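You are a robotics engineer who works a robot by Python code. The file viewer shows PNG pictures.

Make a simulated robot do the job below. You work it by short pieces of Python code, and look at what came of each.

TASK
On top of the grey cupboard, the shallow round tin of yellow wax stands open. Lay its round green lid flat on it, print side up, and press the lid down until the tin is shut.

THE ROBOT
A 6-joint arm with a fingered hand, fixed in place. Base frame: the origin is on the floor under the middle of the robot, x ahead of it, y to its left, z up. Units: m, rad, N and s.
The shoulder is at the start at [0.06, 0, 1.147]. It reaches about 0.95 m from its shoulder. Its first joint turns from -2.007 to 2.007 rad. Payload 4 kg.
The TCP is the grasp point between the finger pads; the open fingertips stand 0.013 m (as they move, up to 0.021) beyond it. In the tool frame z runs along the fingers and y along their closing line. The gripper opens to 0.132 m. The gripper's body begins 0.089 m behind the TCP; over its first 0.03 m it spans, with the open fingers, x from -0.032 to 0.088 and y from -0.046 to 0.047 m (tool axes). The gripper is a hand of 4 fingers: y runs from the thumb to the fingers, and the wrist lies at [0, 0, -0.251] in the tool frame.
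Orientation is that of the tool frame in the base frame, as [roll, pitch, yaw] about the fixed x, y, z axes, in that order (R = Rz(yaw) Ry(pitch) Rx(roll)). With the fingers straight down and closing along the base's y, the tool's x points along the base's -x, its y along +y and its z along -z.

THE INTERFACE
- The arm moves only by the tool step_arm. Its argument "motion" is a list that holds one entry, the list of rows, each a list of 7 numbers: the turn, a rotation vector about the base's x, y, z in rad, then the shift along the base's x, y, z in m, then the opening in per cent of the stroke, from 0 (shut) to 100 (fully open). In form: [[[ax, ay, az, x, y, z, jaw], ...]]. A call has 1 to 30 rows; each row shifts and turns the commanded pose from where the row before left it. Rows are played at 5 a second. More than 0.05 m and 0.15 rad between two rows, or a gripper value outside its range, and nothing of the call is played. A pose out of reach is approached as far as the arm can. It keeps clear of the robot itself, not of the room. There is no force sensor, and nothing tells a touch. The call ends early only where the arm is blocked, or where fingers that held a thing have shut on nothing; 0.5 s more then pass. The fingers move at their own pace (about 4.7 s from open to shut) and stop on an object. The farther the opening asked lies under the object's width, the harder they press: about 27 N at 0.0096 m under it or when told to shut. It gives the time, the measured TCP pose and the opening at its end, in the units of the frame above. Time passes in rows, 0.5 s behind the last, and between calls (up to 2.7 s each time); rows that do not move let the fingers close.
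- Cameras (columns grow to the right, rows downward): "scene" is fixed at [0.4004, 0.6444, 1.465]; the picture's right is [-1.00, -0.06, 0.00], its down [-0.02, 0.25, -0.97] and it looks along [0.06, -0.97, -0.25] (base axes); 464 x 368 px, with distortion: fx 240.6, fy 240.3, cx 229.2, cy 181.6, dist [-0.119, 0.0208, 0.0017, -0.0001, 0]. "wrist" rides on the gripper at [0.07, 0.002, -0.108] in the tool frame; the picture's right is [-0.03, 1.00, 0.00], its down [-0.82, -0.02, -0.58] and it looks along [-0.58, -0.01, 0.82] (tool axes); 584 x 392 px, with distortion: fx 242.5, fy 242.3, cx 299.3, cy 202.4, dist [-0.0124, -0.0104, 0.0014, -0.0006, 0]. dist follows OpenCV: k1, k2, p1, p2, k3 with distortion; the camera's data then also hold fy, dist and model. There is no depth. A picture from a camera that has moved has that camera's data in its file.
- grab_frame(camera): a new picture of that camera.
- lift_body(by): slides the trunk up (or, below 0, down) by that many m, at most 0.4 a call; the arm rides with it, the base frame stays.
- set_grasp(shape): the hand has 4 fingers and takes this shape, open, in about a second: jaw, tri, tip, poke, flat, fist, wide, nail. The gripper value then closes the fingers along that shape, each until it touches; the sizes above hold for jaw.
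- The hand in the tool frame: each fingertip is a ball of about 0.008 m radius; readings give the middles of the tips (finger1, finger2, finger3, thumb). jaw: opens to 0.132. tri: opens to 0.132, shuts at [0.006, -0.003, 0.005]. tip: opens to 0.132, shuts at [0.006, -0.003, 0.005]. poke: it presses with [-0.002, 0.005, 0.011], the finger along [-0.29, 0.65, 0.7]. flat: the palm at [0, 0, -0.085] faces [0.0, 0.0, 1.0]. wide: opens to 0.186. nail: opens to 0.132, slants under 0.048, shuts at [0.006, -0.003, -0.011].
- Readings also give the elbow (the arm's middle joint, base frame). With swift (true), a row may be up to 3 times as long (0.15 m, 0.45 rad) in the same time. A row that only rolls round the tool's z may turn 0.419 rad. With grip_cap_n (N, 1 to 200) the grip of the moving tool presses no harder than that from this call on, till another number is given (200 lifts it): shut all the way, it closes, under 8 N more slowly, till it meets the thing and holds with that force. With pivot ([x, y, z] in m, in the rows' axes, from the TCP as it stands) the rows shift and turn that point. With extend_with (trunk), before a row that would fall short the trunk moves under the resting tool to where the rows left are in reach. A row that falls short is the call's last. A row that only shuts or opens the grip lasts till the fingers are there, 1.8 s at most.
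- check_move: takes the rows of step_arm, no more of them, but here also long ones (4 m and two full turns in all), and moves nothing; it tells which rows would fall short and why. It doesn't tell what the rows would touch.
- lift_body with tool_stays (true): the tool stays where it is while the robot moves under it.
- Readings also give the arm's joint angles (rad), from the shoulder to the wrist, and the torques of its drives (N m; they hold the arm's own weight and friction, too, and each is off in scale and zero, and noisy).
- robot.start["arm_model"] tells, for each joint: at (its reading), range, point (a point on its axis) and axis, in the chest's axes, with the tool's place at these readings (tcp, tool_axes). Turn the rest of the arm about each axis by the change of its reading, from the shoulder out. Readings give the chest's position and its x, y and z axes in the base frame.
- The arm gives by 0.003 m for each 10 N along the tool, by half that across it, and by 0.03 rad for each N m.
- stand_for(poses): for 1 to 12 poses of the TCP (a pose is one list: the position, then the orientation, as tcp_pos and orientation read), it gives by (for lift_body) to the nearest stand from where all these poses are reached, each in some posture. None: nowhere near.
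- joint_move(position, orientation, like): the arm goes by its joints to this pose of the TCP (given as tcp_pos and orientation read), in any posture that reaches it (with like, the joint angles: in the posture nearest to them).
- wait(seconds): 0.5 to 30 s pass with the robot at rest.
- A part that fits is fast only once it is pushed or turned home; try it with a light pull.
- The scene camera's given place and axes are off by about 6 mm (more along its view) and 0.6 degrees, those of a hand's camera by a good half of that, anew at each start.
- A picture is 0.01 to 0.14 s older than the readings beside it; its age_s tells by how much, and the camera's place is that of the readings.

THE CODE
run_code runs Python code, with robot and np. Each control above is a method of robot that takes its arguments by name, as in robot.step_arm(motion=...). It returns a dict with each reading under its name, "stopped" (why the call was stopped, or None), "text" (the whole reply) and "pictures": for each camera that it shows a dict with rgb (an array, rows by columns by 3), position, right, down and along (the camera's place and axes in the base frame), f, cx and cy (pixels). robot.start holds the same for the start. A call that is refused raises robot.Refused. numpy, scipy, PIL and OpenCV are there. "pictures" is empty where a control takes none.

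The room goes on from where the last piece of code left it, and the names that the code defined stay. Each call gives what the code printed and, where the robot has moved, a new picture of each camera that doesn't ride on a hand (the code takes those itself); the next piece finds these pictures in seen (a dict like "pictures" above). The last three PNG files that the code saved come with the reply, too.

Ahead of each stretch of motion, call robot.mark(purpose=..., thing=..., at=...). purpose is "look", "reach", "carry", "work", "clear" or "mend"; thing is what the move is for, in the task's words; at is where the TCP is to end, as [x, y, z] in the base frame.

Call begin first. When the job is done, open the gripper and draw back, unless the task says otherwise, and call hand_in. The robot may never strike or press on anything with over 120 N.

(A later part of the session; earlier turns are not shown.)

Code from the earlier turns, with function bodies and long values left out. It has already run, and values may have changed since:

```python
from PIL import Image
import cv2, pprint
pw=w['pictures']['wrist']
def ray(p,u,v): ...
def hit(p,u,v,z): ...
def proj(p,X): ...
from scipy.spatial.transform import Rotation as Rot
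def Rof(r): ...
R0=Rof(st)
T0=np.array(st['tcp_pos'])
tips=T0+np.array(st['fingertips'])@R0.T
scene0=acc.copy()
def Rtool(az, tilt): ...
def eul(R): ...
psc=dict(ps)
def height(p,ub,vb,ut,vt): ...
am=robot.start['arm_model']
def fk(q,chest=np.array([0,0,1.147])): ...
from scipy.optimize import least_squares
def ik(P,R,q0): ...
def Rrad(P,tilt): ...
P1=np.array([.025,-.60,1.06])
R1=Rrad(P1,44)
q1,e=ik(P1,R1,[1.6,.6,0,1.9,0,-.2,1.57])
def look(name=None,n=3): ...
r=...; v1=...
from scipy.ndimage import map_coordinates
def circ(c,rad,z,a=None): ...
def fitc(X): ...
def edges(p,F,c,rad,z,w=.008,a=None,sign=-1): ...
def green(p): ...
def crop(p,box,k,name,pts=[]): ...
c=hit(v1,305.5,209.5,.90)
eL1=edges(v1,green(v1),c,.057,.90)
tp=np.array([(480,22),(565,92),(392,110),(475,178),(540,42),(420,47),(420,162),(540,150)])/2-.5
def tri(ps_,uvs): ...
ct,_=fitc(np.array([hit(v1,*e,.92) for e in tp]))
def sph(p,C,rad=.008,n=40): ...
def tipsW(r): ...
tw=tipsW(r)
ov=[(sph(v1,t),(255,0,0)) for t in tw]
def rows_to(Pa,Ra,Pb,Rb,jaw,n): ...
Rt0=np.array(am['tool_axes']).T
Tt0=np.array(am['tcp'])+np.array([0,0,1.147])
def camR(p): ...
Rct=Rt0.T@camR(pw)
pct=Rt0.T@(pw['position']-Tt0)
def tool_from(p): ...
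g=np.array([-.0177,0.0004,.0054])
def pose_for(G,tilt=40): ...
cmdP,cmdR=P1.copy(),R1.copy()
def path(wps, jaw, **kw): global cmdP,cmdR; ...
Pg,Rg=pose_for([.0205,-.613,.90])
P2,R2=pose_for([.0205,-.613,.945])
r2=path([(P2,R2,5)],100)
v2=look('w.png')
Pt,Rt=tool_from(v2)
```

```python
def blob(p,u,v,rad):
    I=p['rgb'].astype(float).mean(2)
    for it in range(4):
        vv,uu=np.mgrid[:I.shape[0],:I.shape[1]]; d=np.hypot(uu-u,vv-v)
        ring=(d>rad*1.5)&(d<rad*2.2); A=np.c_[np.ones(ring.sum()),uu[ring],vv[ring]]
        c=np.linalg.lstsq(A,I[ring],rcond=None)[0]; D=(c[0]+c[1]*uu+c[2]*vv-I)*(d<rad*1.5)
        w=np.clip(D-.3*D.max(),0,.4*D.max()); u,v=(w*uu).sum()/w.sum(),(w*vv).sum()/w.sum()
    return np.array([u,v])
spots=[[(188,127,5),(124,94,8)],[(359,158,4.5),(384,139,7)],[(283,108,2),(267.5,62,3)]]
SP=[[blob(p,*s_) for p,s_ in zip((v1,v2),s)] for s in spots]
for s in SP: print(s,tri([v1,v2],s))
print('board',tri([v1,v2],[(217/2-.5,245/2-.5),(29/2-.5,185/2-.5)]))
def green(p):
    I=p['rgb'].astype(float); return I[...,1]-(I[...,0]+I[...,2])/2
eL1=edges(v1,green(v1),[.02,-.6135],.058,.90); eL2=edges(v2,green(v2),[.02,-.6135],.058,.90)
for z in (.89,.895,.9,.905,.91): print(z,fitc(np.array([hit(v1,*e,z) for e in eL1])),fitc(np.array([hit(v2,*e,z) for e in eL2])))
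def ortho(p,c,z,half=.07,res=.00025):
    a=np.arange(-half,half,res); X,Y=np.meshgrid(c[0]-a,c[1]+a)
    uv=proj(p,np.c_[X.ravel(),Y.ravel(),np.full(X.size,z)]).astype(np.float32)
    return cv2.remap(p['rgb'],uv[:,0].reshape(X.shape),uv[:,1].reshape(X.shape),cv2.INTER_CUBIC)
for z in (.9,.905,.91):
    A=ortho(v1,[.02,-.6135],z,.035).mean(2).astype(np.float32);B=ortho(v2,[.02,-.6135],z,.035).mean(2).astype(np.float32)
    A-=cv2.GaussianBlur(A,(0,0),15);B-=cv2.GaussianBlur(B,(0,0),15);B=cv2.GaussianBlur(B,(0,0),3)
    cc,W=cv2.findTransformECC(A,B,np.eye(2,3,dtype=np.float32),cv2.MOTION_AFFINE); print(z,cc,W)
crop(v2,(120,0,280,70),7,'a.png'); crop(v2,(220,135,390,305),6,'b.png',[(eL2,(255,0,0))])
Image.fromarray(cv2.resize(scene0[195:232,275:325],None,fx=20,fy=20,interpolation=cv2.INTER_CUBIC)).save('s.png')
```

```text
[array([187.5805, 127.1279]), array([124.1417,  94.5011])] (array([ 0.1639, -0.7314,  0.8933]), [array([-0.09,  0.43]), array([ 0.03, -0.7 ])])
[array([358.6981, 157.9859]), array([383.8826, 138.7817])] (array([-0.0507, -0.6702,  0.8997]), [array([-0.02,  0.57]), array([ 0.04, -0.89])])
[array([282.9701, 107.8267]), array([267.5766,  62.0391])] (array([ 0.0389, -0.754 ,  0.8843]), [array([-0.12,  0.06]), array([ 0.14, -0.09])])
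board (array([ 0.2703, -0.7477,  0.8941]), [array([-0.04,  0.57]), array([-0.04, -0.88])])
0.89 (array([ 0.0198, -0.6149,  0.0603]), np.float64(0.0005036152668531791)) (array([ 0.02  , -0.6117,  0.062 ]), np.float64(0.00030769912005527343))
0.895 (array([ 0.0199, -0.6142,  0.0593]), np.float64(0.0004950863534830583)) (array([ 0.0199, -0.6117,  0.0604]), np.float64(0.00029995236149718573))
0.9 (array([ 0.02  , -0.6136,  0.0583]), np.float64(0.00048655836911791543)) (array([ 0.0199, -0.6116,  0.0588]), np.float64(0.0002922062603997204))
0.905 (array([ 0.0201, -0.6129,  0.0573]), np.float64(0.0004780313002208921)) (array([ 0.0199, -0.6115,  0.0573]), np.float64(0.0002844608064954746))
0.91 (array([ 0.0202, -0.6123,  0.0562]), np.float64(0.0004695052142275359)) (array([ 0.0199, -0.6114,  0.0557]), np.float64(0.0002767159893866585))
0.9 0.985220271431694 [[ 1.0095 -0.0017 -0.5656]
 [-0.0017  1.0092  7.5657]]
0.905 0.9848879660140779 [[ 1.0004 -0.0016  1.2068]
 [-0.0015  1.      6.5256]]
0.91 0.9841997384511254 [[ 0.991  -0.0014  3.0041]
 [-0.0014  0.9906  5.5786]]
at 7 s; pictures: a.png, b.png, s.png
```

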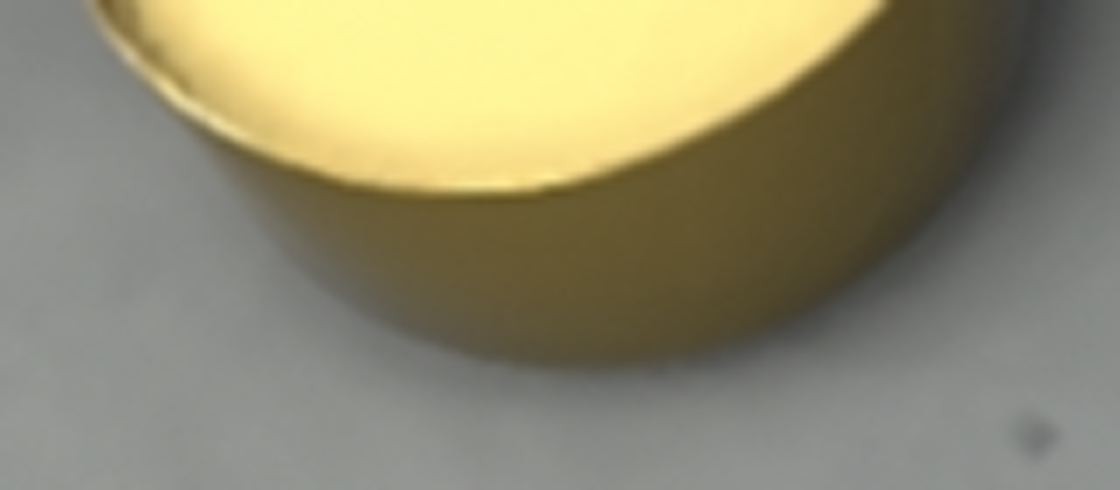

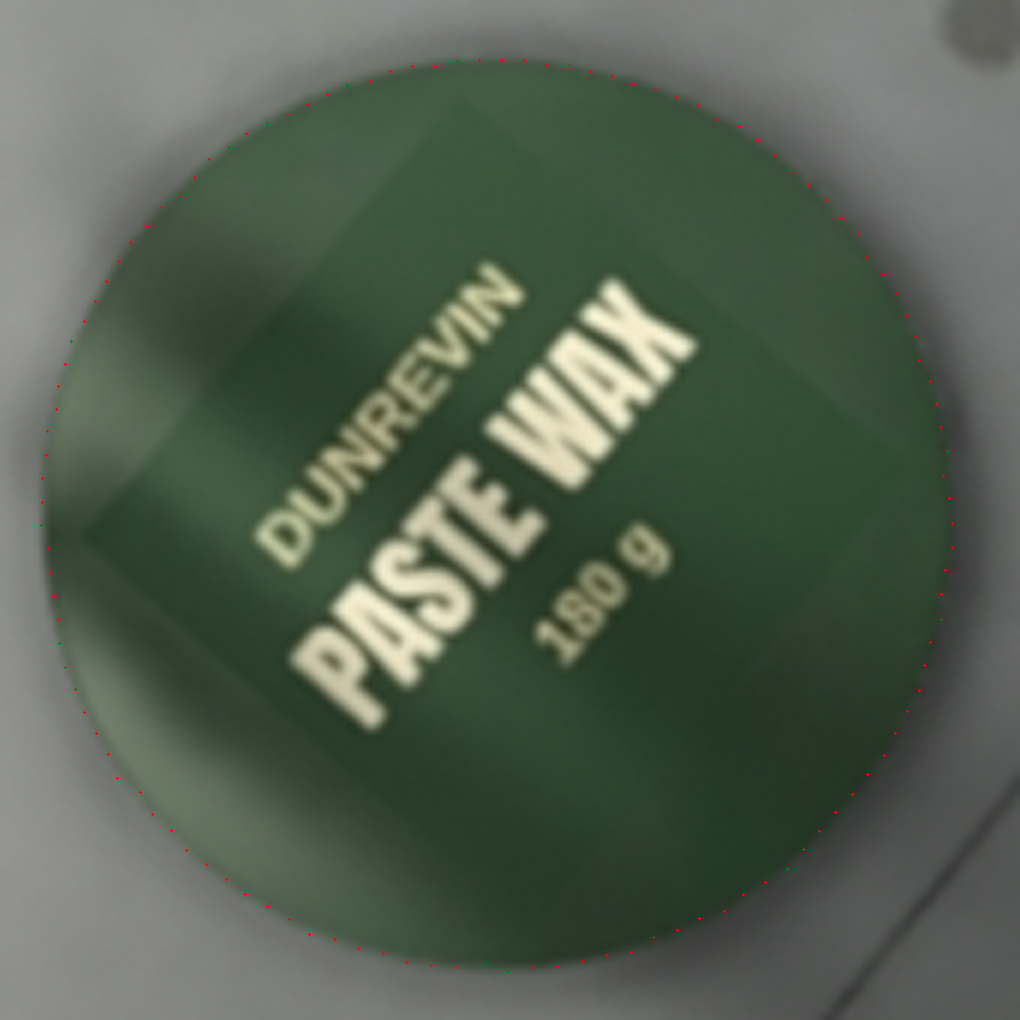

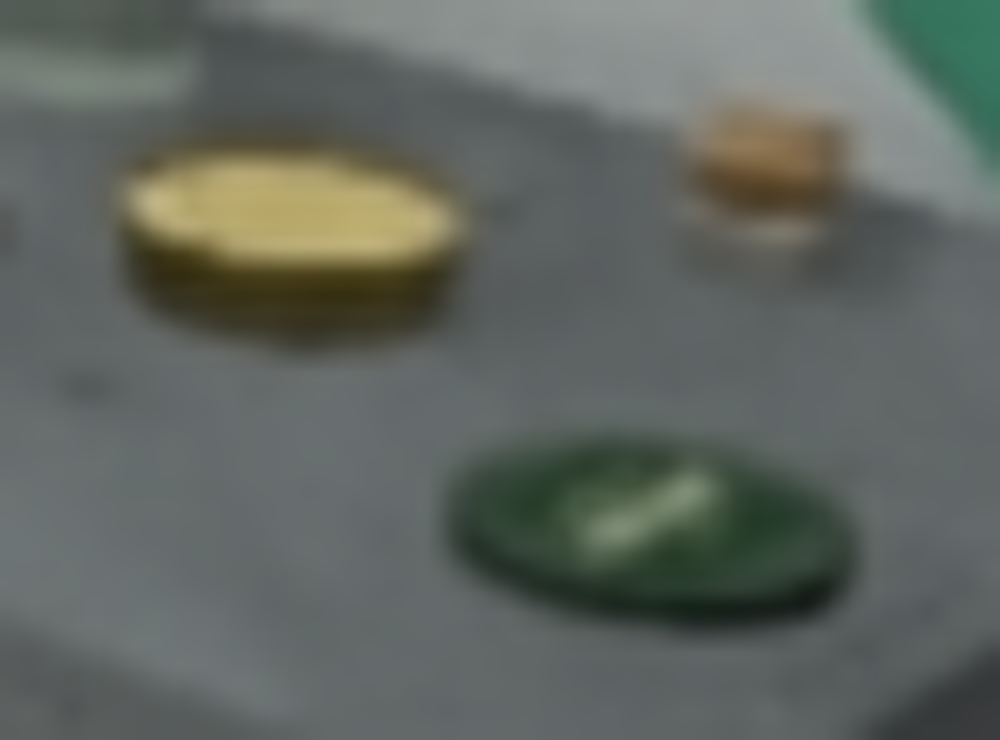

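```python
def scene(n=6):
    p=dict(psc); p['rgb']=np.mean([robot.grab_frame(camera='scene')['pictures']['scene']['rgb'].astype(float) for i in range(n)],0).round().astype(np.uint8); return p
s2=scene()
tw=tipsW(r2); print(tw,proj(s2,tw))
crop(s2,(278,180,330,232),20,'a.png',[(sph(s2,t),(255,0,0)) for t in tw]+[(proj(s2,circ([.02,-.612],.0573,.905)),(255,255,0)),(proj(s2,circ([.02,-.612],.0573,.893)),(0,255,255))])
s0=dict(psc); s0['rgb']=scene0
crop(s0,(198,205,228,240),24,'b.png',[(sph(s0,t),(255,0,0)) for t in tips])
for v,P_,R_ in((v1,P1,R1),(v2,P2,R2)):
    rd=v['read']; pf,Rf,_,_=fk(rd['joint angles']); pc,Rc_=tool_from(v)
    print(np.array(rd['tcp_pos'])-P_,pc-P_,pf-P_)
    print(*[Rot.from_matrix(x@R_.T).as_rotvec() for x in (Rof(rd),Rc_,Rf)])
```

```text
[[-0.0554 -0.636   0.969 ]
 [-0.0541 -0.6091  0.945 ]
 [ 0.0941 -0.6186  0.9454]
 [ 0.0933 -0.6454  0.9687]] [[320.7819 208.4461]
 [321.5438 214.2074]
 [295.0051 213.0582]
 [294.5054 207.4604]]
[-0.0008  0.      0.0009] [ 0.0006 -0.0014 -0.0006] [ 0.0003 -0.0004 -0.0003]
[-0.0027  0.0056 -0.0002] [-0.0023  0.007   0.0041] [-0.0035  0.0036  0.0033]
[-0.0005 -0.0008  0.0003] [-0.0006 -0.0013 -0.0004] [-0.0003 -0.0011 -0.0001]
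[-0.0028  0.0014  0.0001] [0.0006 0.0009 0.0025] [ 0.0005 -0.      0.0012]
at 7 s; pictures: a.png, b.png
```

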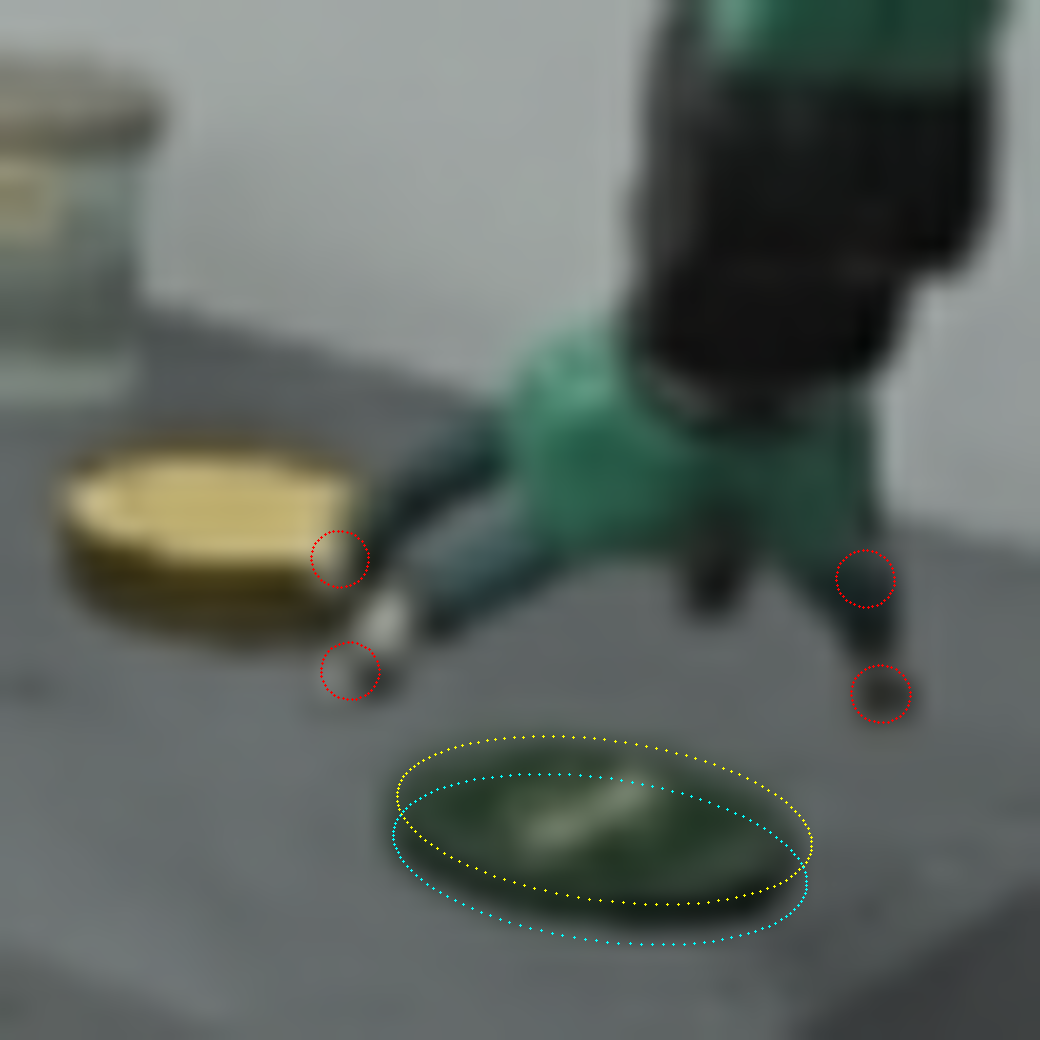

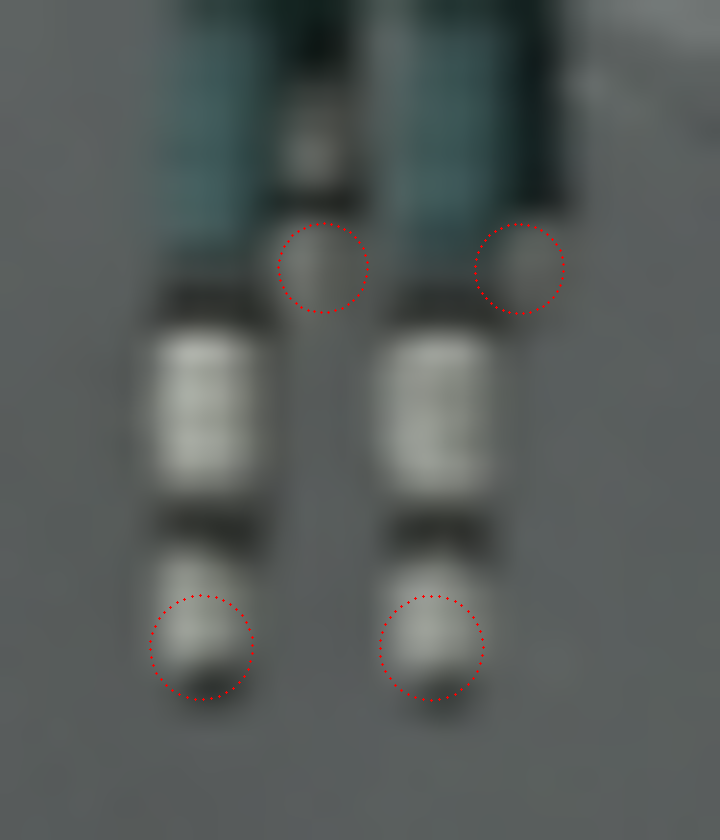

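```python
def best_tool(v):
    rd=v['read']; pf,Rf,_,_=fk(rd['joint angles']); pc,Rc_=tool_from(v)
    return (np.array(rd['tcp_pos'])+pc+pf)/3, Rot.from_matrix([Rof(rd),Rc_,Rf]).mean().as_matrix()
def mkcam(v,dm=np.zeros(6),dp=np.zeros(6)):
    P,R=v.setdefault('bt',best_tool(v)); P=P+dp[:3]; R=Rot.from_rotvec(dp[3:]).as_matrix()@R
    Rc_=R@Rct@Rot.from_rotvec(dm[3:]).as_matrix()
    q=dict(v); q['position']=P+R@(pct+Rct@dm[:3]); q['right'],q['down'],q['along']=Rc_.T; return q
def nrm(p,uv):
    K=np.array([[p['f'],0,p['cx']],[0,p['fy'],p['cy']],[0,0,1]])
    n=cv2.undistortPointsIter(np.array(uv,float).reshape(-1,1,2),K,np.array(p['dist'],float),None,None,(3,100,1e-9))[:,0]
    return np.c_[n,np.ones(len(n))]
def hits(p,uv,z):
    d=nrm(p,uv)@np.array([p['right'],p['down'],p['along']]); o=p['position']; return o+d*((z-o[2])/d[:,2])[:,None]
def yel(p):
    I=p['rgb'].astype(float); return (I[...,0]+I[...,1])/2-I[...,2]
def lum(p): return p['rgb'].astype(float)@[.5,.5,0]
# tin rim: hand-picked outer edge in v1 (8x crop at 180,0), and near edge in v2 (7x crop at 120,0)
rim1=np.array([(480,89),(580,96),(680,137),(760,207),(806,295),(821,380),(805,470),(750,565),(660,647),(560,695),(440,714),(330,699),(230,648),(160,570),(121,480),(118,400),(150,293),(225,200),(320,135),(400,102)])/8-.5+[180,0]
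bot1=np.array([(330,770),(400,796),(490,808),(570,802),(640,777),(700,735)])/8-.5+[180,0]
rim2=np.array([(85,10),(130,70),(200,128),(300,176),(400,196),(480,198),(560,190),(680,148),(780,95),(880,12)])/7-.5+[120,0]
bot2=np.array([(400,328),(480,356),(590,369),(700,358),(800,322),(890,258)])/7-.5+[120,0]
def lineedge(p,a,b,F,w=4,n=14,mode='min'):
    a=np.array(a,float);b=np.array(b,float);t=(b-a)/np.linalg.norm(b-a);nn=np.array([-t[1],t[0]]);out=[]
    s=np.linspace(-w,w,81)
    for l in np.linspace(0,1,n):
        f=0
        for o in np.linspace(-3,3,7):
            uv=a+l*(b-a)+o*t+np.outer(s,nn); f=f+map_coordinates(F,[uv[:,1],uv[:,0]],order=3,mode='nearest')
        i=np.argmin(f-np.linspace(f[0],f[-1],81)) if mode=='min' else np.argmax(abs(np.gradient(f)))
        out.append(a+l*(b-a)+s[i]*nn)
    return np.array(out)
seam1=np.r_[lineedge(v1,(498,70),(446,136),lum(v1)),lineedge(v1,(425,163),(275,348),lum(v1))]
seam2=np.r_[lineedge(v2,(578,20),(483,149),lum(v2)),lineedge(v2,(412,238),(324,346),lum(v2))]
feat=[s for s in SP]+[[np.array((217/2-.5,245/2-.5)),np.array((29/2-.5,185/2-.5))]]
def res(x):
    zt,zl,zr,lx,ly,lr,tx,ty,tr,sa,sd=x[:11]; dm=np.r_[0,0,0,x[11:14]]
    c=[mkcam(v1,dm,x[14:20]),mkcam(v2,dm,x[20:26])]; o=[x[11:14]/.005]
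    for d in (x[14:20],x[20:26]): o+=[d[:3]/.0005,d[3:]/.0015]
    for f,s in zip(feat,(.0002,.0002,.0003,.0008)): o.append((hits(c[0],[f[0]],zt)-hits(c[1],[f[1]],zt))[0,:2]/s)
    for ci,eL,rim,bot,sm in zip(c,(eL1,eL2),(rim1,rim2),(bot1,bot2),(seam1,seam2)):
        X=hits(ci,eL,zl); o.append((np.hypot(X[:,0]-lx,X[:,1]-ly)-lr)/.0008)
        X=hits(ci,rim,zr); o.append((np.hypot(X[:,0]-tx,X[:,1]-ty)-tr)/.0006)
        X=hits(ci,bot,zt); o.append((np.hypot(X[:,0]-tx,X[:,1]-ty)-tr)/.001)
        X=hits(ci,sm,zt); o.append((X[:,0]*np.cos(sa)+X[:,1]*np.sin(sa)-sd)/.0005)
    return np.concatenate(o)
x0=np.r_[.893,.905,.922,.02,-.612,.057,.088,-.818,.055,-.7,.35,np.zeros(15)]
s=least_squares(res,x0,x_scale=.001); print(s.x); print(np.sqrt(np.diag(np.linalg.inv(s.jac.T@s.jac)))); print(np.std(s.fun), s.fun[15:23])
```

```text
[ 0.8966  0.9071  0.9237  0.0222 -0.6108  0.0568  0.0893 -0.8143  0.0549
 -0.7849  0.3721 -0.0042 -0.0084  0.0021 -0.0003  0.0002 -0.0003  0.
 -0.0005  0.0003  0.0003 -0.0002  0.0003  0.0003 -0.0003 -0.0004]
[0.0018 0.0018 0.0016 0.0008 0.0009 0.0004 0.0014 0.0021 0.0005 0.0051
 0.0024 0.0032 0.003  0.005  0.0004 0.0004 0.0005 0.0013 0.0013 0.0011
 0.0004 0.0004 0.0005 0.0014 0.0012 0.0011]
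0.5049382229907687 [ 0.6683  0.3305  0.0888 -0.6527  0.7799 -0.4435  0.0159 -0.2892]
at 7 s; pictures: none, as the robot has not moved
```

```python
xs=s.x.copy(); dm=np.r_[0,-.0015,0,xs[11:14]]
P3,R3=pose_for([.0222,-.6105,.912])
r3=path([(P3,R3,4)],95)
v3=look('w.png'); v3['read']=r3
print(tipsW(r3))
c3=mkcam(v3,dm)
a=np.radians(np.r_[25:155:3,205:335:3])
eL3=edges(c3,green(v3),[.0222,-.612],.0568,.907,w=.004,a=a)
for z in (.903,.907,.911): print(z,fitc(hits(c3,eL3,z)))
```

```text
time_s: 8.0
tcp_pos: [0.0234, -0.6215, 0.9279]
orientation: [3.14, -0.701, -1.634]
finger_gap: 0.1224
shape: jaw
fingertips: [[0.0179, 0.0694, 0.0052], [-0.0178, 0.0717, 0.0048], [-0.0172, -0.0714, 0.0055], [0.0179, -0.0713, 0.0051]]
joint angles: [1.63, 0.827, 0.0, 1.927, 0.005, -0.309, 1.567]
joint torques: [0.6, -19.11, -0.86, -5.32, 0.24, -0.66, -0.16]
elbow: [0.0423, -0.3077, 1.3818]
joints allow a turn about the tool's z of: [1.396, -4.538]
trunk travel left (down, up): [-0.854, 0.136]
chest position: [-0.0007, 0.0006, 1.1474]
chest axes: [[1.0, 0.0, 0.0], [0.0, 1.0, -0.0002], [0.0, 0.0002, 1.0]]
cmd [ 0.022  -0.6206  0.9275] [-3.141592653589793, -0.6981317007977318, -1.6326338482312268]
[[-0.0469 -0.634   0.9356]
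 [-0.0475 -0.6064  0.9128]
 [ 0.0953 -0.6165  0.9125]
 [ 0.0935 -0.643   0.9355]]
0.903 (array([ 0.0222, -0.6125,  0.0584]), np.float64(0.00031298589167389585))
0.907 (array([ 0.0222, -0.6124,  0.0569]), np.float64(0.000304780835269433))
0.911 (array([ 0.0222, -0.6122,  0.0554]), np.float64(0.00029657750774611855))
at 8 s; pictures: scene, w.png
```

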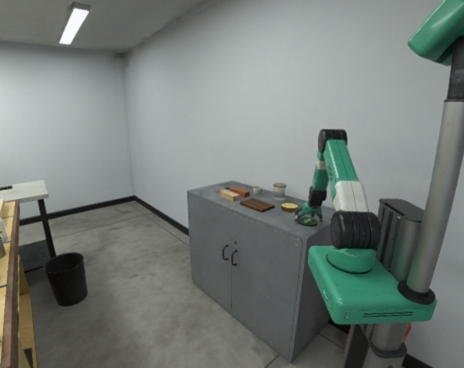

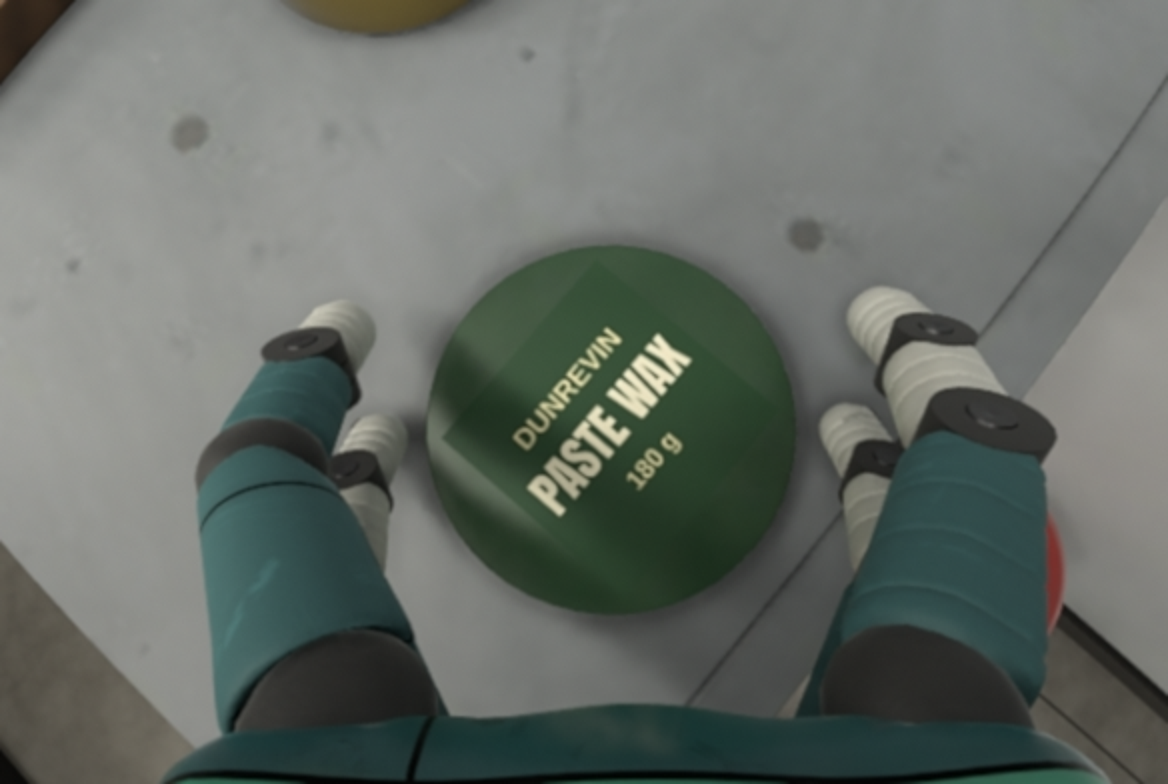

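```python
P4,R4=pose_for([.0218,-.6115,.9045])
r4=path([(P4,R4,2)],95)
v4=look('w.png'); v4['read']=r4
print(tipsW(r4), best_tool(v4)[0]-P4, best_tool(v3)[0]-P3)
```

```text
time_s: 9.0
tcp_pos: [0.0222, -0.6225, 0.9239]
orientation: [3.137, -0.704, -1.632]
finger_gap: 0.1247
shape: jaw
fingertips: [[0.0176, 0.0711, 0.0048], [-0.0182, 0.0704, 0.0053], [-0.0172, -0.0714, 0.0055], [0.0179, -0.0713, 0.0051]]
joint angles: [1.632, 0.84, 0.0, 1.922, 0.012, -0.323, 1.56]
joint torques: [0.89, -14.27, -0.9, -2.7, 0.1, 0.71, -0.01]
elbow: [0.0393, -0.3147, 1.3805]
joints allow a turn about the tool's z of: [1.396, -4.538]
trunk travel left (down, up): [-0.854, 0.136]
chest position: [-0.0007, 0.0009, 1.1476]
chest axes: [[1.0, 0.0, 0.0], [0.0, 1.0, -0.0005], [0.0, 0.0005, 1.0]]
cmd [ 0.0216 -0.6216  0.92  ] [-3.141592653589793, -0.6981317007977318, -1.6331845937353364]
[[-0.0498 -0.6344  0.9319]
 [-0.0474 -0.6076  0.9083]
 [ 0.094  -0.6175  0.9083]
 [ 0.0923 -0.644   0.9313]] [-0.0004 -0.0008  0.0034] [ 0.0007 -0.0003  0.    ]
at 9 s; pictures: scene, w.png
```

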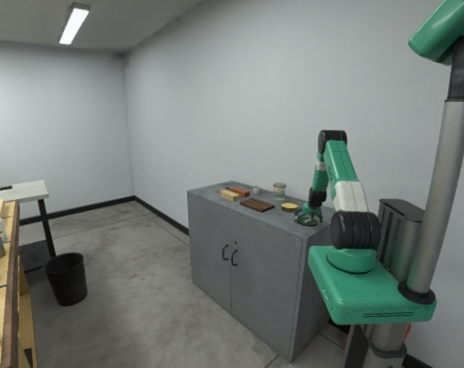

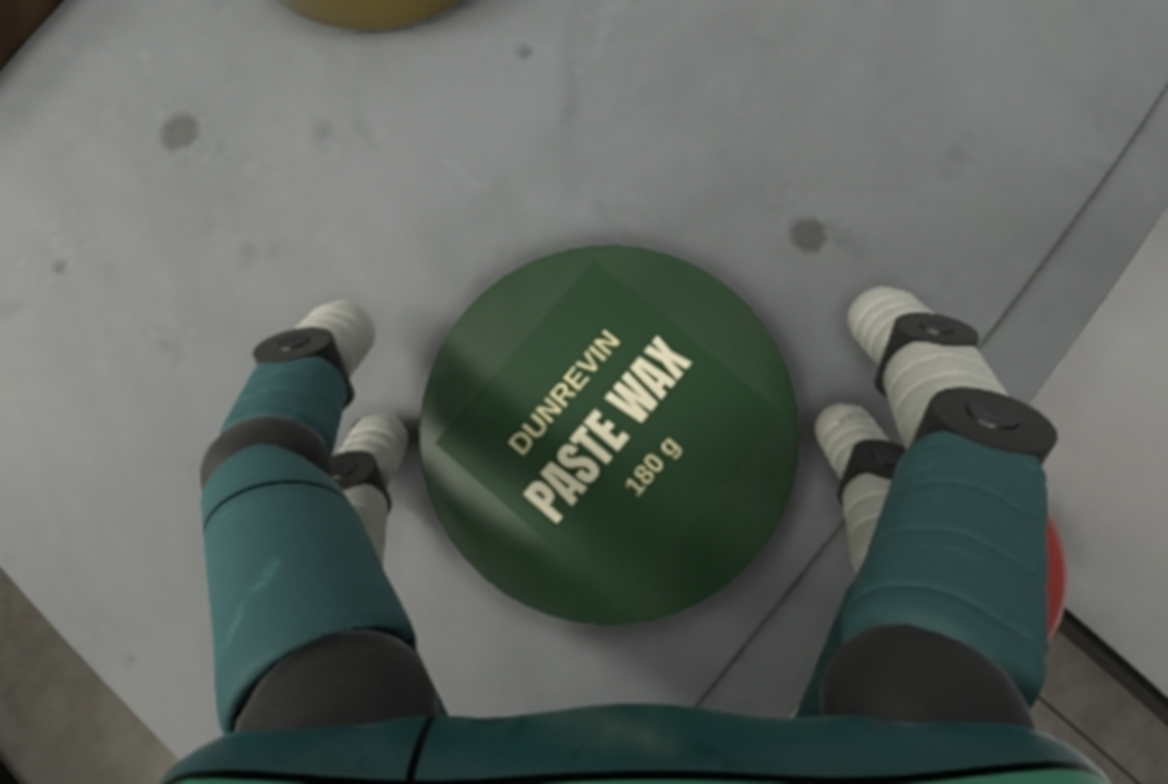

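```python
P5,R5=pose_for([.0218,-.6113,.9078])
r5=path([(P5,R5,1,95),(P5,R5,1,80),(P5,R5,2,80)],80,grip_cap_n=15)
v5=look('w.png'); v5['read']=r5
print(tipsW(r5), best_tool(v5)[0]-P5)
```

```text
time_s: 11.3
tcp_pos: [0.0223, -0.6224, 0.9242]
orientation: [-3.141, -0.7, -1.633]
finger_gap: 0.1066
shape: jaw
fingertips: [[0.018, 0.0603, 0.0058], [-0.018, 0.0646, 0.0043], [-0.0183, -0.0641, 0.0038], [0.0176, -0.0611, 0.0052]]
joint angles: [1.632, 0.838, 0.0, 1.92, 0.005, -0.316, 1.569]
joint torques: [0.5, -17.17, -0.93, -4.03, 0.16, -0.11, -0.18]
elbow: [0.0432, -0.3141, 1.3799]
joints allow a turn about the tool's z of: [1.396, -4.538]
trunk travel left (down, up): [-0.854, 0.136]
chest position: [-0.0008, 0.0006, 1.1474]
chest axes: [[1.0, 0.0, 0.0001], [0.0, 1.0, -0.0001], [-0.0001, 0.0001, 1.0]]
cmd [ 0.0216 -0.6214  0.9233] [-3.141592653589793, -0.6981317007977318, -1.6332049524543641]
[[-0.039  -0.6361  0.9313]
 [-0.0415 -0.6074  0.9093]
 [ 0.087  -0.6148  0.9095]
 [ 0.0822 -0.643   0.9316]] [ 0.0002 -0.0011  0.0007]
at 11 s; pictures: scene, w.png
```

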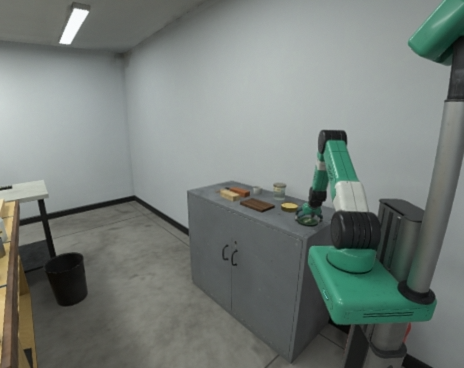

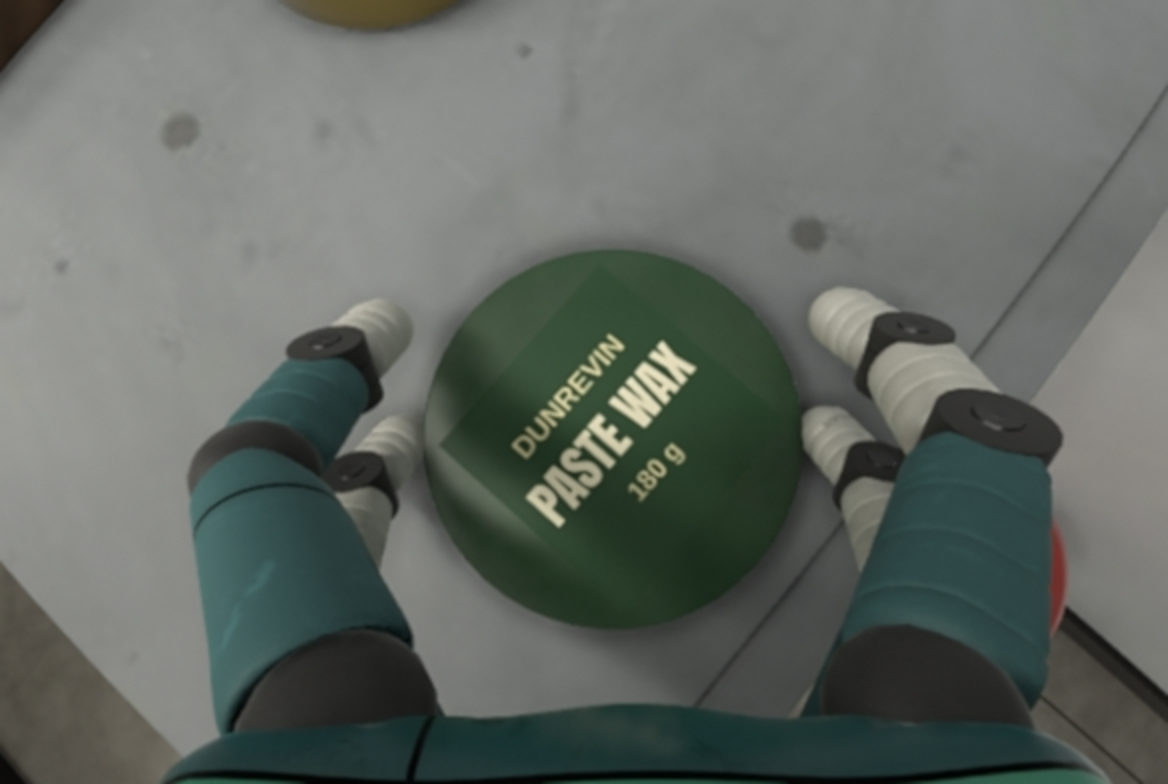

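```python
Gs=[[.0218,-.6113,.914],[.0218,-.6115,.924],[.023,-.615,.937],[.026,-.625,.950],[.032,-.642,.960],[.039,-.663,.965],[.045,-.682,.966]]
Gs2=[[.056,-.715,.966],[.068,-.75,.965],[.078,-.78,.962],[.086,-.805,.957],[.0893,-.816,.95]]
q=np.array(r5['joint angles'])
for G in Gs+Gs2:
    q,e=ik(*pose_for(G),q); print(G,q)
rows=[];P,R=cmdP,cmdR
for G in Gs+Gs2:
    Pb,Rb=pose_for(G); rows+=rows_to(P,R,Pb,Rb,80,1); P,R=Pb,Rb
print(robot.check_move(motion=[rows])['text'])
```

```text
[0.0218, -0.6113, 0.914] [ 1.6322  0.8228 -0.      1.9243  0.0019 -0.3036  1.5697]
[0.0218, -0.6115, 0.924] [ 1.6322  0.8008 -0.      1.9252  0.0021 -0.2826  1.5696]
[0.023, -0.615, 0.937] [ 1.6299  0.7771 -0.      1.9127  0.0024 -0.2463  1.5693]
[0.026, -0.625, 0.95] [ 1.6242  0.7638 -0.      1.873   0.0029 -0.1934  1.5687]
[0.032, -0.642, 0.96] [ 1.6135  0.7698 -0.      1.8036  0.0042 -0.1299  1.5674]
[0.039, -0.663, 0.965] [ 1.6016  0.7953 -0.      1.7148  0.0077 -0.0666  1.5638]
[0.045, -0.682, 0.966] [ 1.5919  0.8276  0.      1.6311  0.0327 -0.0151  1.5389]
[0.056, -0.715, 0.966] [ 1.5756  0.8925  0.      1.4748 -0.006   0.0761  1.5775]
[0.068, -0.75, 0.965] [ 1.5594  0.9736  0.      1.2875 -0.0023  0.1825  1.5738]
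[0.078, -0.78, 0.962] [ 1.547   1.0592 -0.      1.099  -0.0014  0.2853  1.5728]
[0.086, -0.805, 0.957] [ 1.5378  1.1501  0.      0.9064 -0.001   0.387   1.5723]
[0.0893, -0.816, 0.95] [ 1.5342  1.2051  0.      0.8037 -0.0009  0.4347  1.5722]
every row is in reach
fingertips at the last pose, as now bent (base frame): [[0.031, -0.846, 0.973], [0.026, -0.817, 0.951], [0.154, -0.813, 0.951], [0.152, -0.841, 0.973]]
at 11 s; pictures: scene
```

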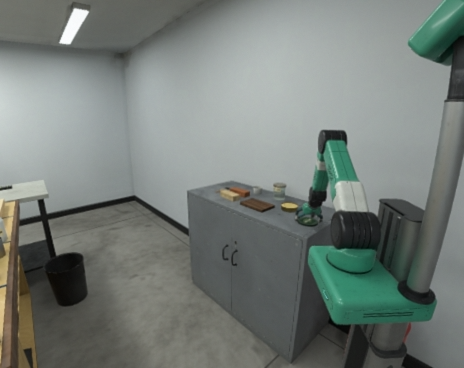

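```python
robot.mark(purpose='carry',thing='round green lid',at=pose_for([.0893,-.816,.929])[0].tolist())
Gs=[[.0218,-.6113,.914],[.0218,-.6115,.924],[.023,-.615,.937],[.026,-.625,.950],[.032,-.642,.960],[.040,-.666,.965],[.048,-.691,.966],[.053,-.706,.966]]
r6=path([pose_for(G)+(1,) for G in Gs],80)
v6=look('w.png'); v6['read']=r6
print(tipsW(r6), best_tool(v6)[0]-cmdP)
s6=scene(); crop(s6,(270,175,322,227),18,'a.png')
```

```text
time_s: 13.6
tcp_pos: [0.0534, -0.716, 0.9811]
orientation: [3.141, -0.698, -1.582]
finger_gap: 0.1076
shape: jaw
fingertips: [[0.018, 0.0603, 0.0058], [-0.0177, 0.0629, 0.0039], [-0.018, -0.0631, 0.0053], [0.0176, -0.0611, 0.0052]]
joint angles: [1.58, 0.873, 0.0, 1.52, -0.042, 0.051, 1.613]
joint torques: [0.58, -21.07, -0.97, -7.27, 0.06, -0.66, -0.09]
elbow: [0.0556, -0.3239, 1.3676]
joints allow a turn about the tool's z of: [1.745, -4.887]
trunk travel left (down, up): [-0.854, 0.136]
chest position: [-0.0007, 0.0003, 1.1474]
chest axes: [[1.0, 0.0, 0.0], [0.0, 1.0, 0.0001], [0.0, -0.0001, 1.0]]
cmd [ 0.0533 -0.7161  0.9815] [-3.141592653589793, -0.6981317007977318, -1.5807110160715947]
[[-0.0071 -0.7328  0.9883]
 [-0.0094 -0.7042  0.9668]
 [ 0.1166 -0.7063  0.9654]
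 [ 0.1143 -0.7335  0.9884]] [-0.0002  0.0004 -0.0004]
at 14 s; pictures: scene, w.png, a.png
```

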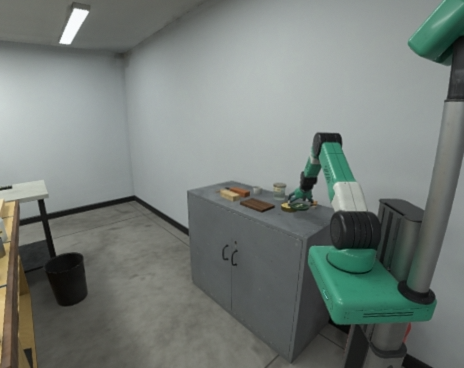

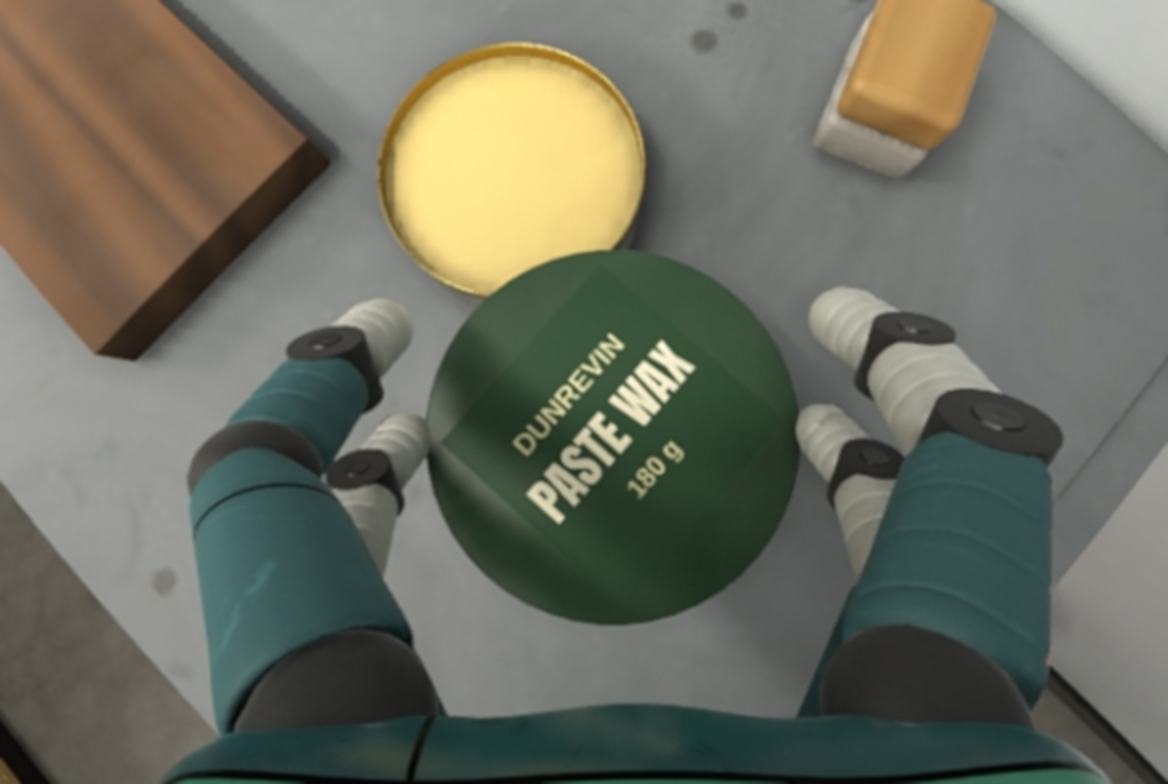

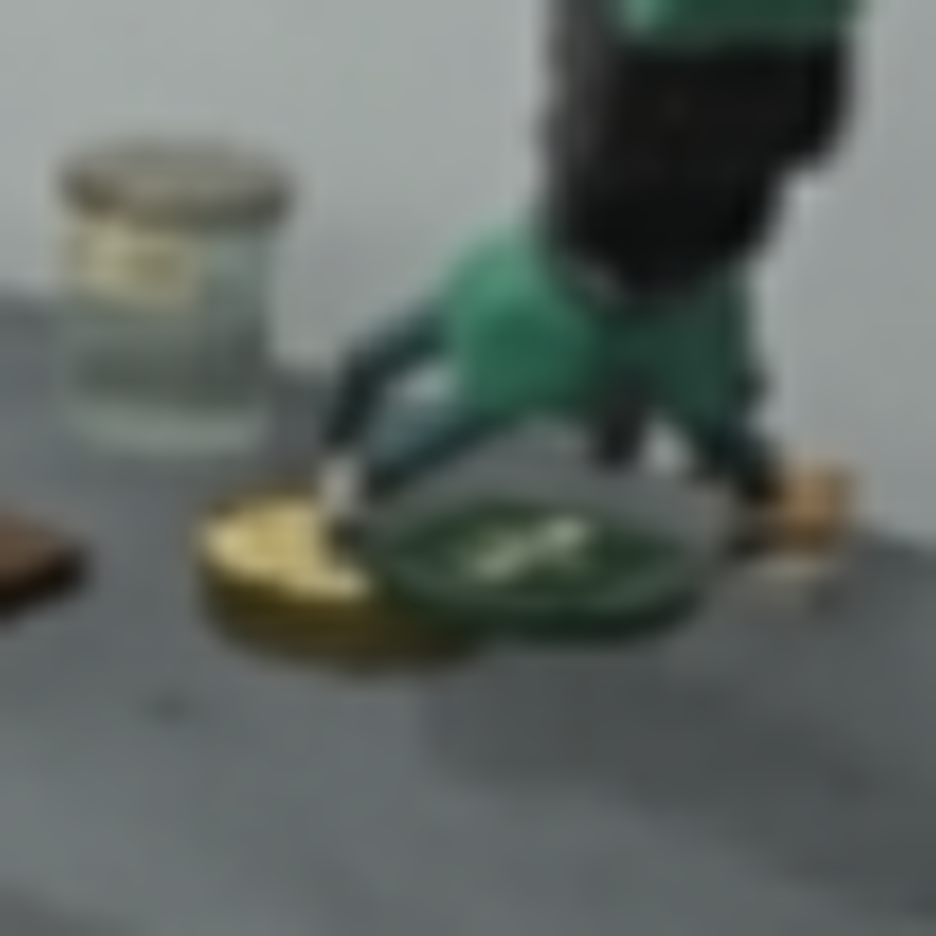

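```python
v6b=look(n=2); v6b['read']=r6
c6=mkcam(v6,np.r_[0,0,0,xs[11:14]])
a=np.radians(np.r_[-200:70:5])
rim6=edges(c6,yel(v6),[.0893,-.8143],.056,.9237,w=.003,a=a)
print(fitc(hits(c6,rim6,.9237)))
crop(v6,(180,12,332,158),7,'a.png',[(rim6,(255,0,0)),(proj(c6,circ([.0893,-.8143],.0549,.9237)),(0,0,255))])
# lid pose in hand by print homography against v4 (lid flat on the top)
def lidpose(v,dm,ref=v4,zl=.9071,init=None):
    cr=mkcam(ref,dm); cv=mkcam(v,dm)
    aa=np.radians(np.r_[20:160:3,200:340:3])
    e=edges(cr,green(ref),[.0222,-.612],.0568,zl,w=.004,a=aa); c,_=fitc(hits(cr,e,zl)); C=np.array([c[0],c[1],zl])
    def hp(p):
        I=lum(p).astype(np.float32); return cv2.GaussianBlur(I,(0,0),.8)-cv2.GaussianBlur(I,(0,0),4)
    A,B=hp(ref),hp(v); GA,GB=[cv2.GaussianBlur(green(p),(0,0),1) for p in (ref,v)]
    gx,gy=np.meshgrid(np.arange(-.04,.04,.0007),np.arange(-.04,.04,.0007)); m=np.hypot(gx,gy)<.04
    L=np.c_[gx[m],gy[m],0*gx[m]]; uv=proj(cr,C+L); fa=map_coordinates(A,[uv[:,1],uv[:,0]],order=1); fa/=fa.std()
    Pr,Rr=ref['bt']; Pv,Rv=v['bt']; Rrel=Rv@Rr.T; C0=Pv+Rrel@(C-Pr)
    if init is not None: C0,Rrel=init
    def f(x,ed=None):
        R=Rot.from_rotvec(x[3:]).as_matrix()@Rrel
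        uv=proj(cv,C0+x[:3]+L@R.T); fb=map_coordinates(B,[uv[:,1],uv[:,0]],order=1); o=fb/fb.std()-fa
        if ed is not None:
            d=nrm(cv,ed)@np.array([cv['right'],cv['down'],cv['along']]); n=R[:,2]; Cc=C0+x[:3]
            X=cv['position']+d*(((Cc-cv['position'])@n)/(d@n))[:,None]
            o=np.r_[o,np.tanh((np.linalg.norm(X-Cc,axis=1)-c[2])/.0008)*2]
        return o
    s=least_squares(f,np.zeros(6),x_scale=[.001]*3+[.02]*3,diff_step=None)
    Cc=C0+s.x[:3]; ed=edges(cv,green(v),Cc[:2],c[2],Cc[2],w=.003,a=aa)
    s2=least_squares(f,s.x,x_scale=[.001]*3+[.02]*3,args=(ed,))
    for s_ in (s,s2):
        R=Rot.from_rotvec(s_.x[3:]).as_matrix()@Rrel; print('lid',C0+s_.x[:3],'normal',R[:,2],'shift',s_.x[:3],'r',c[2].round(4),np.std(s_.fun).round(3))
    return C0+s2.x[:3],R
d0=np.r_[0,0,0,xs[11:14]]
for v in (v5,v6,v6b): lidpose(v,d0)
```

```text
(array([ 0.0888, -0.8128,  0.0545]), np.float64(0.0001373577452862192))
lid [ 0.0211 -0.6096  0.9076] normal [-0.0004  0.0008  1.    ] shift [-0.0009  0.0015 -0.0002] r 0.0567 0.064
lid [ 0.0211 -0.6096  0.9075] normal [0.001  0.0009 1.    ] shift [-0.0009  0.0014 -0.0002] r 0.0567 0.089
lid [ 0.0518 -0.7034  0.9629] normal [ 0.0028 -0.005   1.    ] shift [-0.0009  0.0007 -0.0019] r 0.0567 0.073
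lid [ 0.0518 -0.7034  0.9629] normal [ 0.0043 -0.0023  1.    ] shift [-0.0009  0.0007 -0.002 ] r 0.0567 0.115
lid [ 0.0518 -0.7034  0.9629] normal [ 0.0028 -0.005   1.    ] shift [-0.0009  0.0007 -0.0019] r 0.0567 0.073
lid [ 0.0518 -0.7034  0.9629] normal [ 0.0035 -0.0031  1.    ] shift [-0.0009  0.0007 -0.002 ] r 0.0567 0.115
at 14 s; pictures: a.png
```

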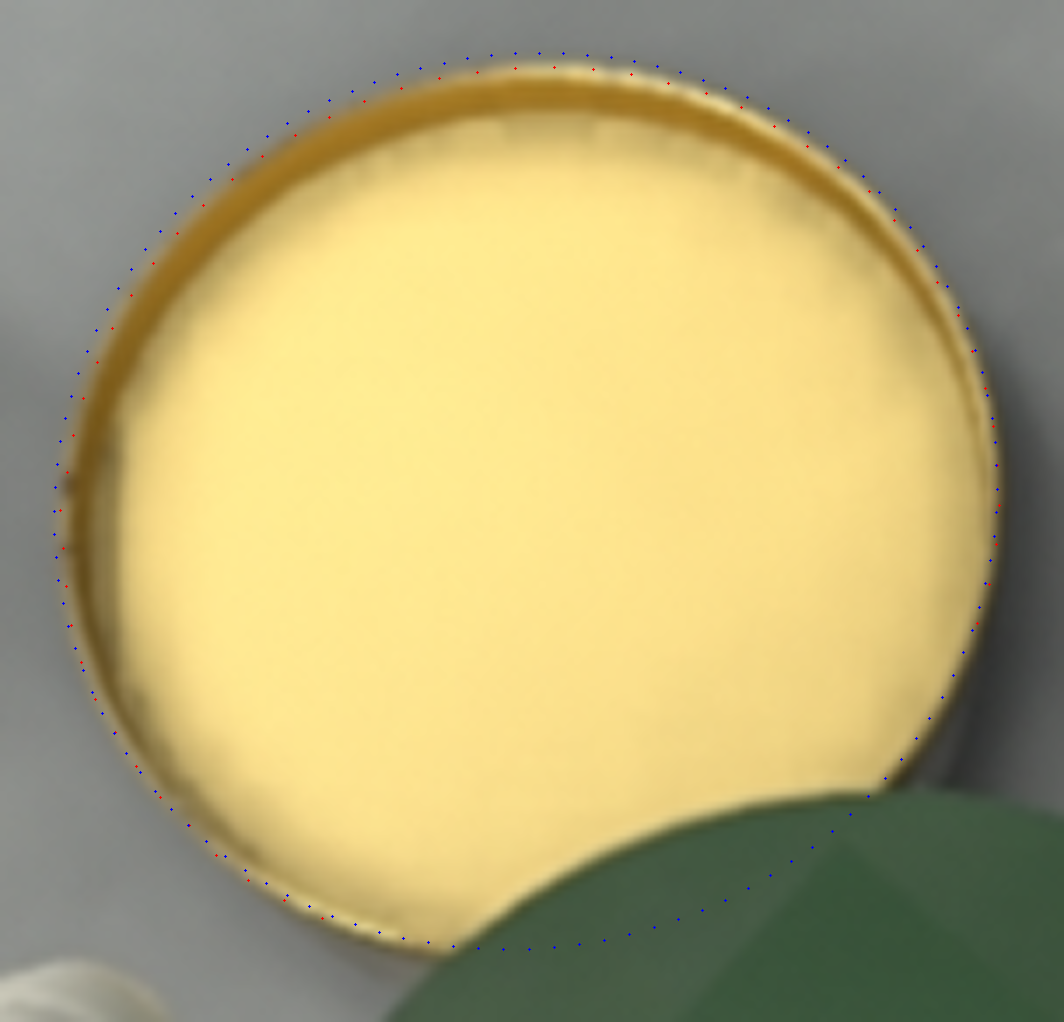

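```python
V=[v1,v2,v3,v4,v6]
def B(v,u,w,r): return blob(v,u/2,w/2,r)
F=[({0:SP[0][0],1:SP[0][1],2:B(v3,189,132,9),3:B(v4,179,131,9.5)},.0002),
   ({0:SP[1][0],1:SP[1][1],2:B(v3,805,234,8.5),3:B(v4,808,234,8.5)},.0002),
   ({0:SP[2][0],1:SP[2][1],2:B(v3,527,54,3.5),3:B(v4,524,51,3.5)},.0003),
   ({0:B(v1,608,24,4.5),4:B(v6,704,41,6)},.0003),
   ({1:B(v2,54,402,6.5),4:B(v6,164,581,6.5)},.0003),
   ({0:np.array([355,111])/2-.5,4:np.array([332,162])/2-.5},.0008),
   ({0:np.array([217,245])/2-.5,1:np.array([29,185])/2-.5,4:np.array([136,360])/2-.5},.0008)]
c1=mkcam(v1,d0); c2=mkcam(v2,d0)
rim1b=edges(c1,yel(v1),[.0893,-.8143],.056,.9237,w=.003,a=np.radians(np.r_[-190:30:5]))
rim1b=np.r_[rim1b,edges(c1,lum(v1),[.0893,-.8143],.055,.9237,w=.003,a=np.radians(np.r_[70:170:5]))]
rim2b=edges(c2,lum(v2),[.0893,-.8143],.055,.9237,w=.003,a=np.radians(np.r_[50:145:5]))
aa=np.radians(np.r_[20:160:3,200:340:3])
eL4=edges(mkcam(v4,d0),green(v4),[.0222,-.611],.0568,.907,w=.004,a=aa)
LID={0:eL1,1:eL2,2:eL3,3:eL4}; RIM={0:rim1b,1:rim2b,4:rim6}; BOT={0:bot1,1:bot2}; SEAM={0:seam1,1:seam2}
def res(x):
    zt,zl,zr,lx,ly,lr,tx,ty,tr,sa,sd=x[:11]; dm=np.r_[0,0,0,x[11:14]]
    D=x[14:].reshape(-1,6); c=[mkcam(v,dm,d) for v,d in zip(V,D)]; o=[x[11:14]/.005]
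    for d in D: o+=[d[:3]/.0005,d[3:]/.0015]
    for f,s in F:
        X=np.array([hits(c[i],[uv],zt)[0,:2] for i,uv in f.items()]); o.append(((X-X.mean(0))/s).ravel())
    for i,e in LID.items(): X=hits(c[i],e,zl); o.append((np.hypot(X[:,0]-lx,X[:,1]-ly)-lr)/.0008)
    for i,e in RIM.items(): X=hits(c[i],e,zr); o.append((np.hypot(X[:,0]-tx,X[:,1]-ty)-tr)/.0008)
    for i,e in BOT.items(): X=hits(c[i],e,zt); o.append((np.hypot(X[:,0]-tx,X[:,1]-ty)-tr)/.001)
    for i,e in SEAM.items(): X=hits(c[i],e,zt); o.append((X[:,0]*np.cos(sa)+X[:,1]*np.sin(sa)-sd)/.0005)
    return np.concatenate(o)
s=least_squares(res,np.r_[xs[:14],np.zeros(6*len(V))],x_scale=.001); xs=s.x.copy()
print(xs[:14]); print(xs[14:].reshape(-1,6)); print(np.sqrt(np.diag(np.linalg.inv(s.jac.T@s.jac)))[:14], np.std(s.fun), abs(s.fun).max())
d0=np.r_[0,0,0,xs[11:14]]
C6,Rl6=lidpose(v6,d0,zl=xs[1])
Pv,Rv=v6['bt']; lid_t=Rv.T@(C6-Pv); print('lid top centre in tool',lid_t)
print(fitc(hits(mkcam(v6,d0),rim6,xs[2])))
```

```text
[ 0.8974  0.9076  0.9257  0.0217 -0.611   0.0567  0.0884 -0.8125  0.0537
 -0.7845  0.372  -0.0031 -0.0073  0.0012]
[[-0.0004  0.0003 -0.0006 -0.0004  0.0001  0.0006]
 [ 0.0001 -0.0002  0.0002  0.0006 -0.0005 -0.0005]
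 [-0.0003  0.0001  0.0001  0.0001  0.0003 -0.0002]
 [ 0.0005  0.0002  0.0003 -0.0003  0.      0.0002]
 [ 0.0001 -0.0004 -0.      0.0002 -0.0006 -0.0002]]
[0.0009 0.0009 0.0008 0.0005 0.0005 0.0003 0.0009 0.0011 0.0003 0.0039
 0.0018 0.0025 0.0023 0.0039] 0.430471436496697 2.7011730874867186
lid [ 0.0516 -0.7036  0.9634] normal [ 0.0027 -0.0049  1.    ] shift [-0.0009  0.0007 -0.0019] r 0.0566 0.073
lid [ 0.0516 -0.7037  0.9634] normal [ 0.0045 -0.0034  1.    ] shift [-0.0009  0.0007 -0.002 ] r 0.0566 0.116
lid top centre in tool [-0.0206  0.0016  0.0059]
(array([ 0.0882, -0.8118,  0.0539]), np.float64(0.0001412496440231684))
at 14 s; pictures: none, as the robot has not moved
```

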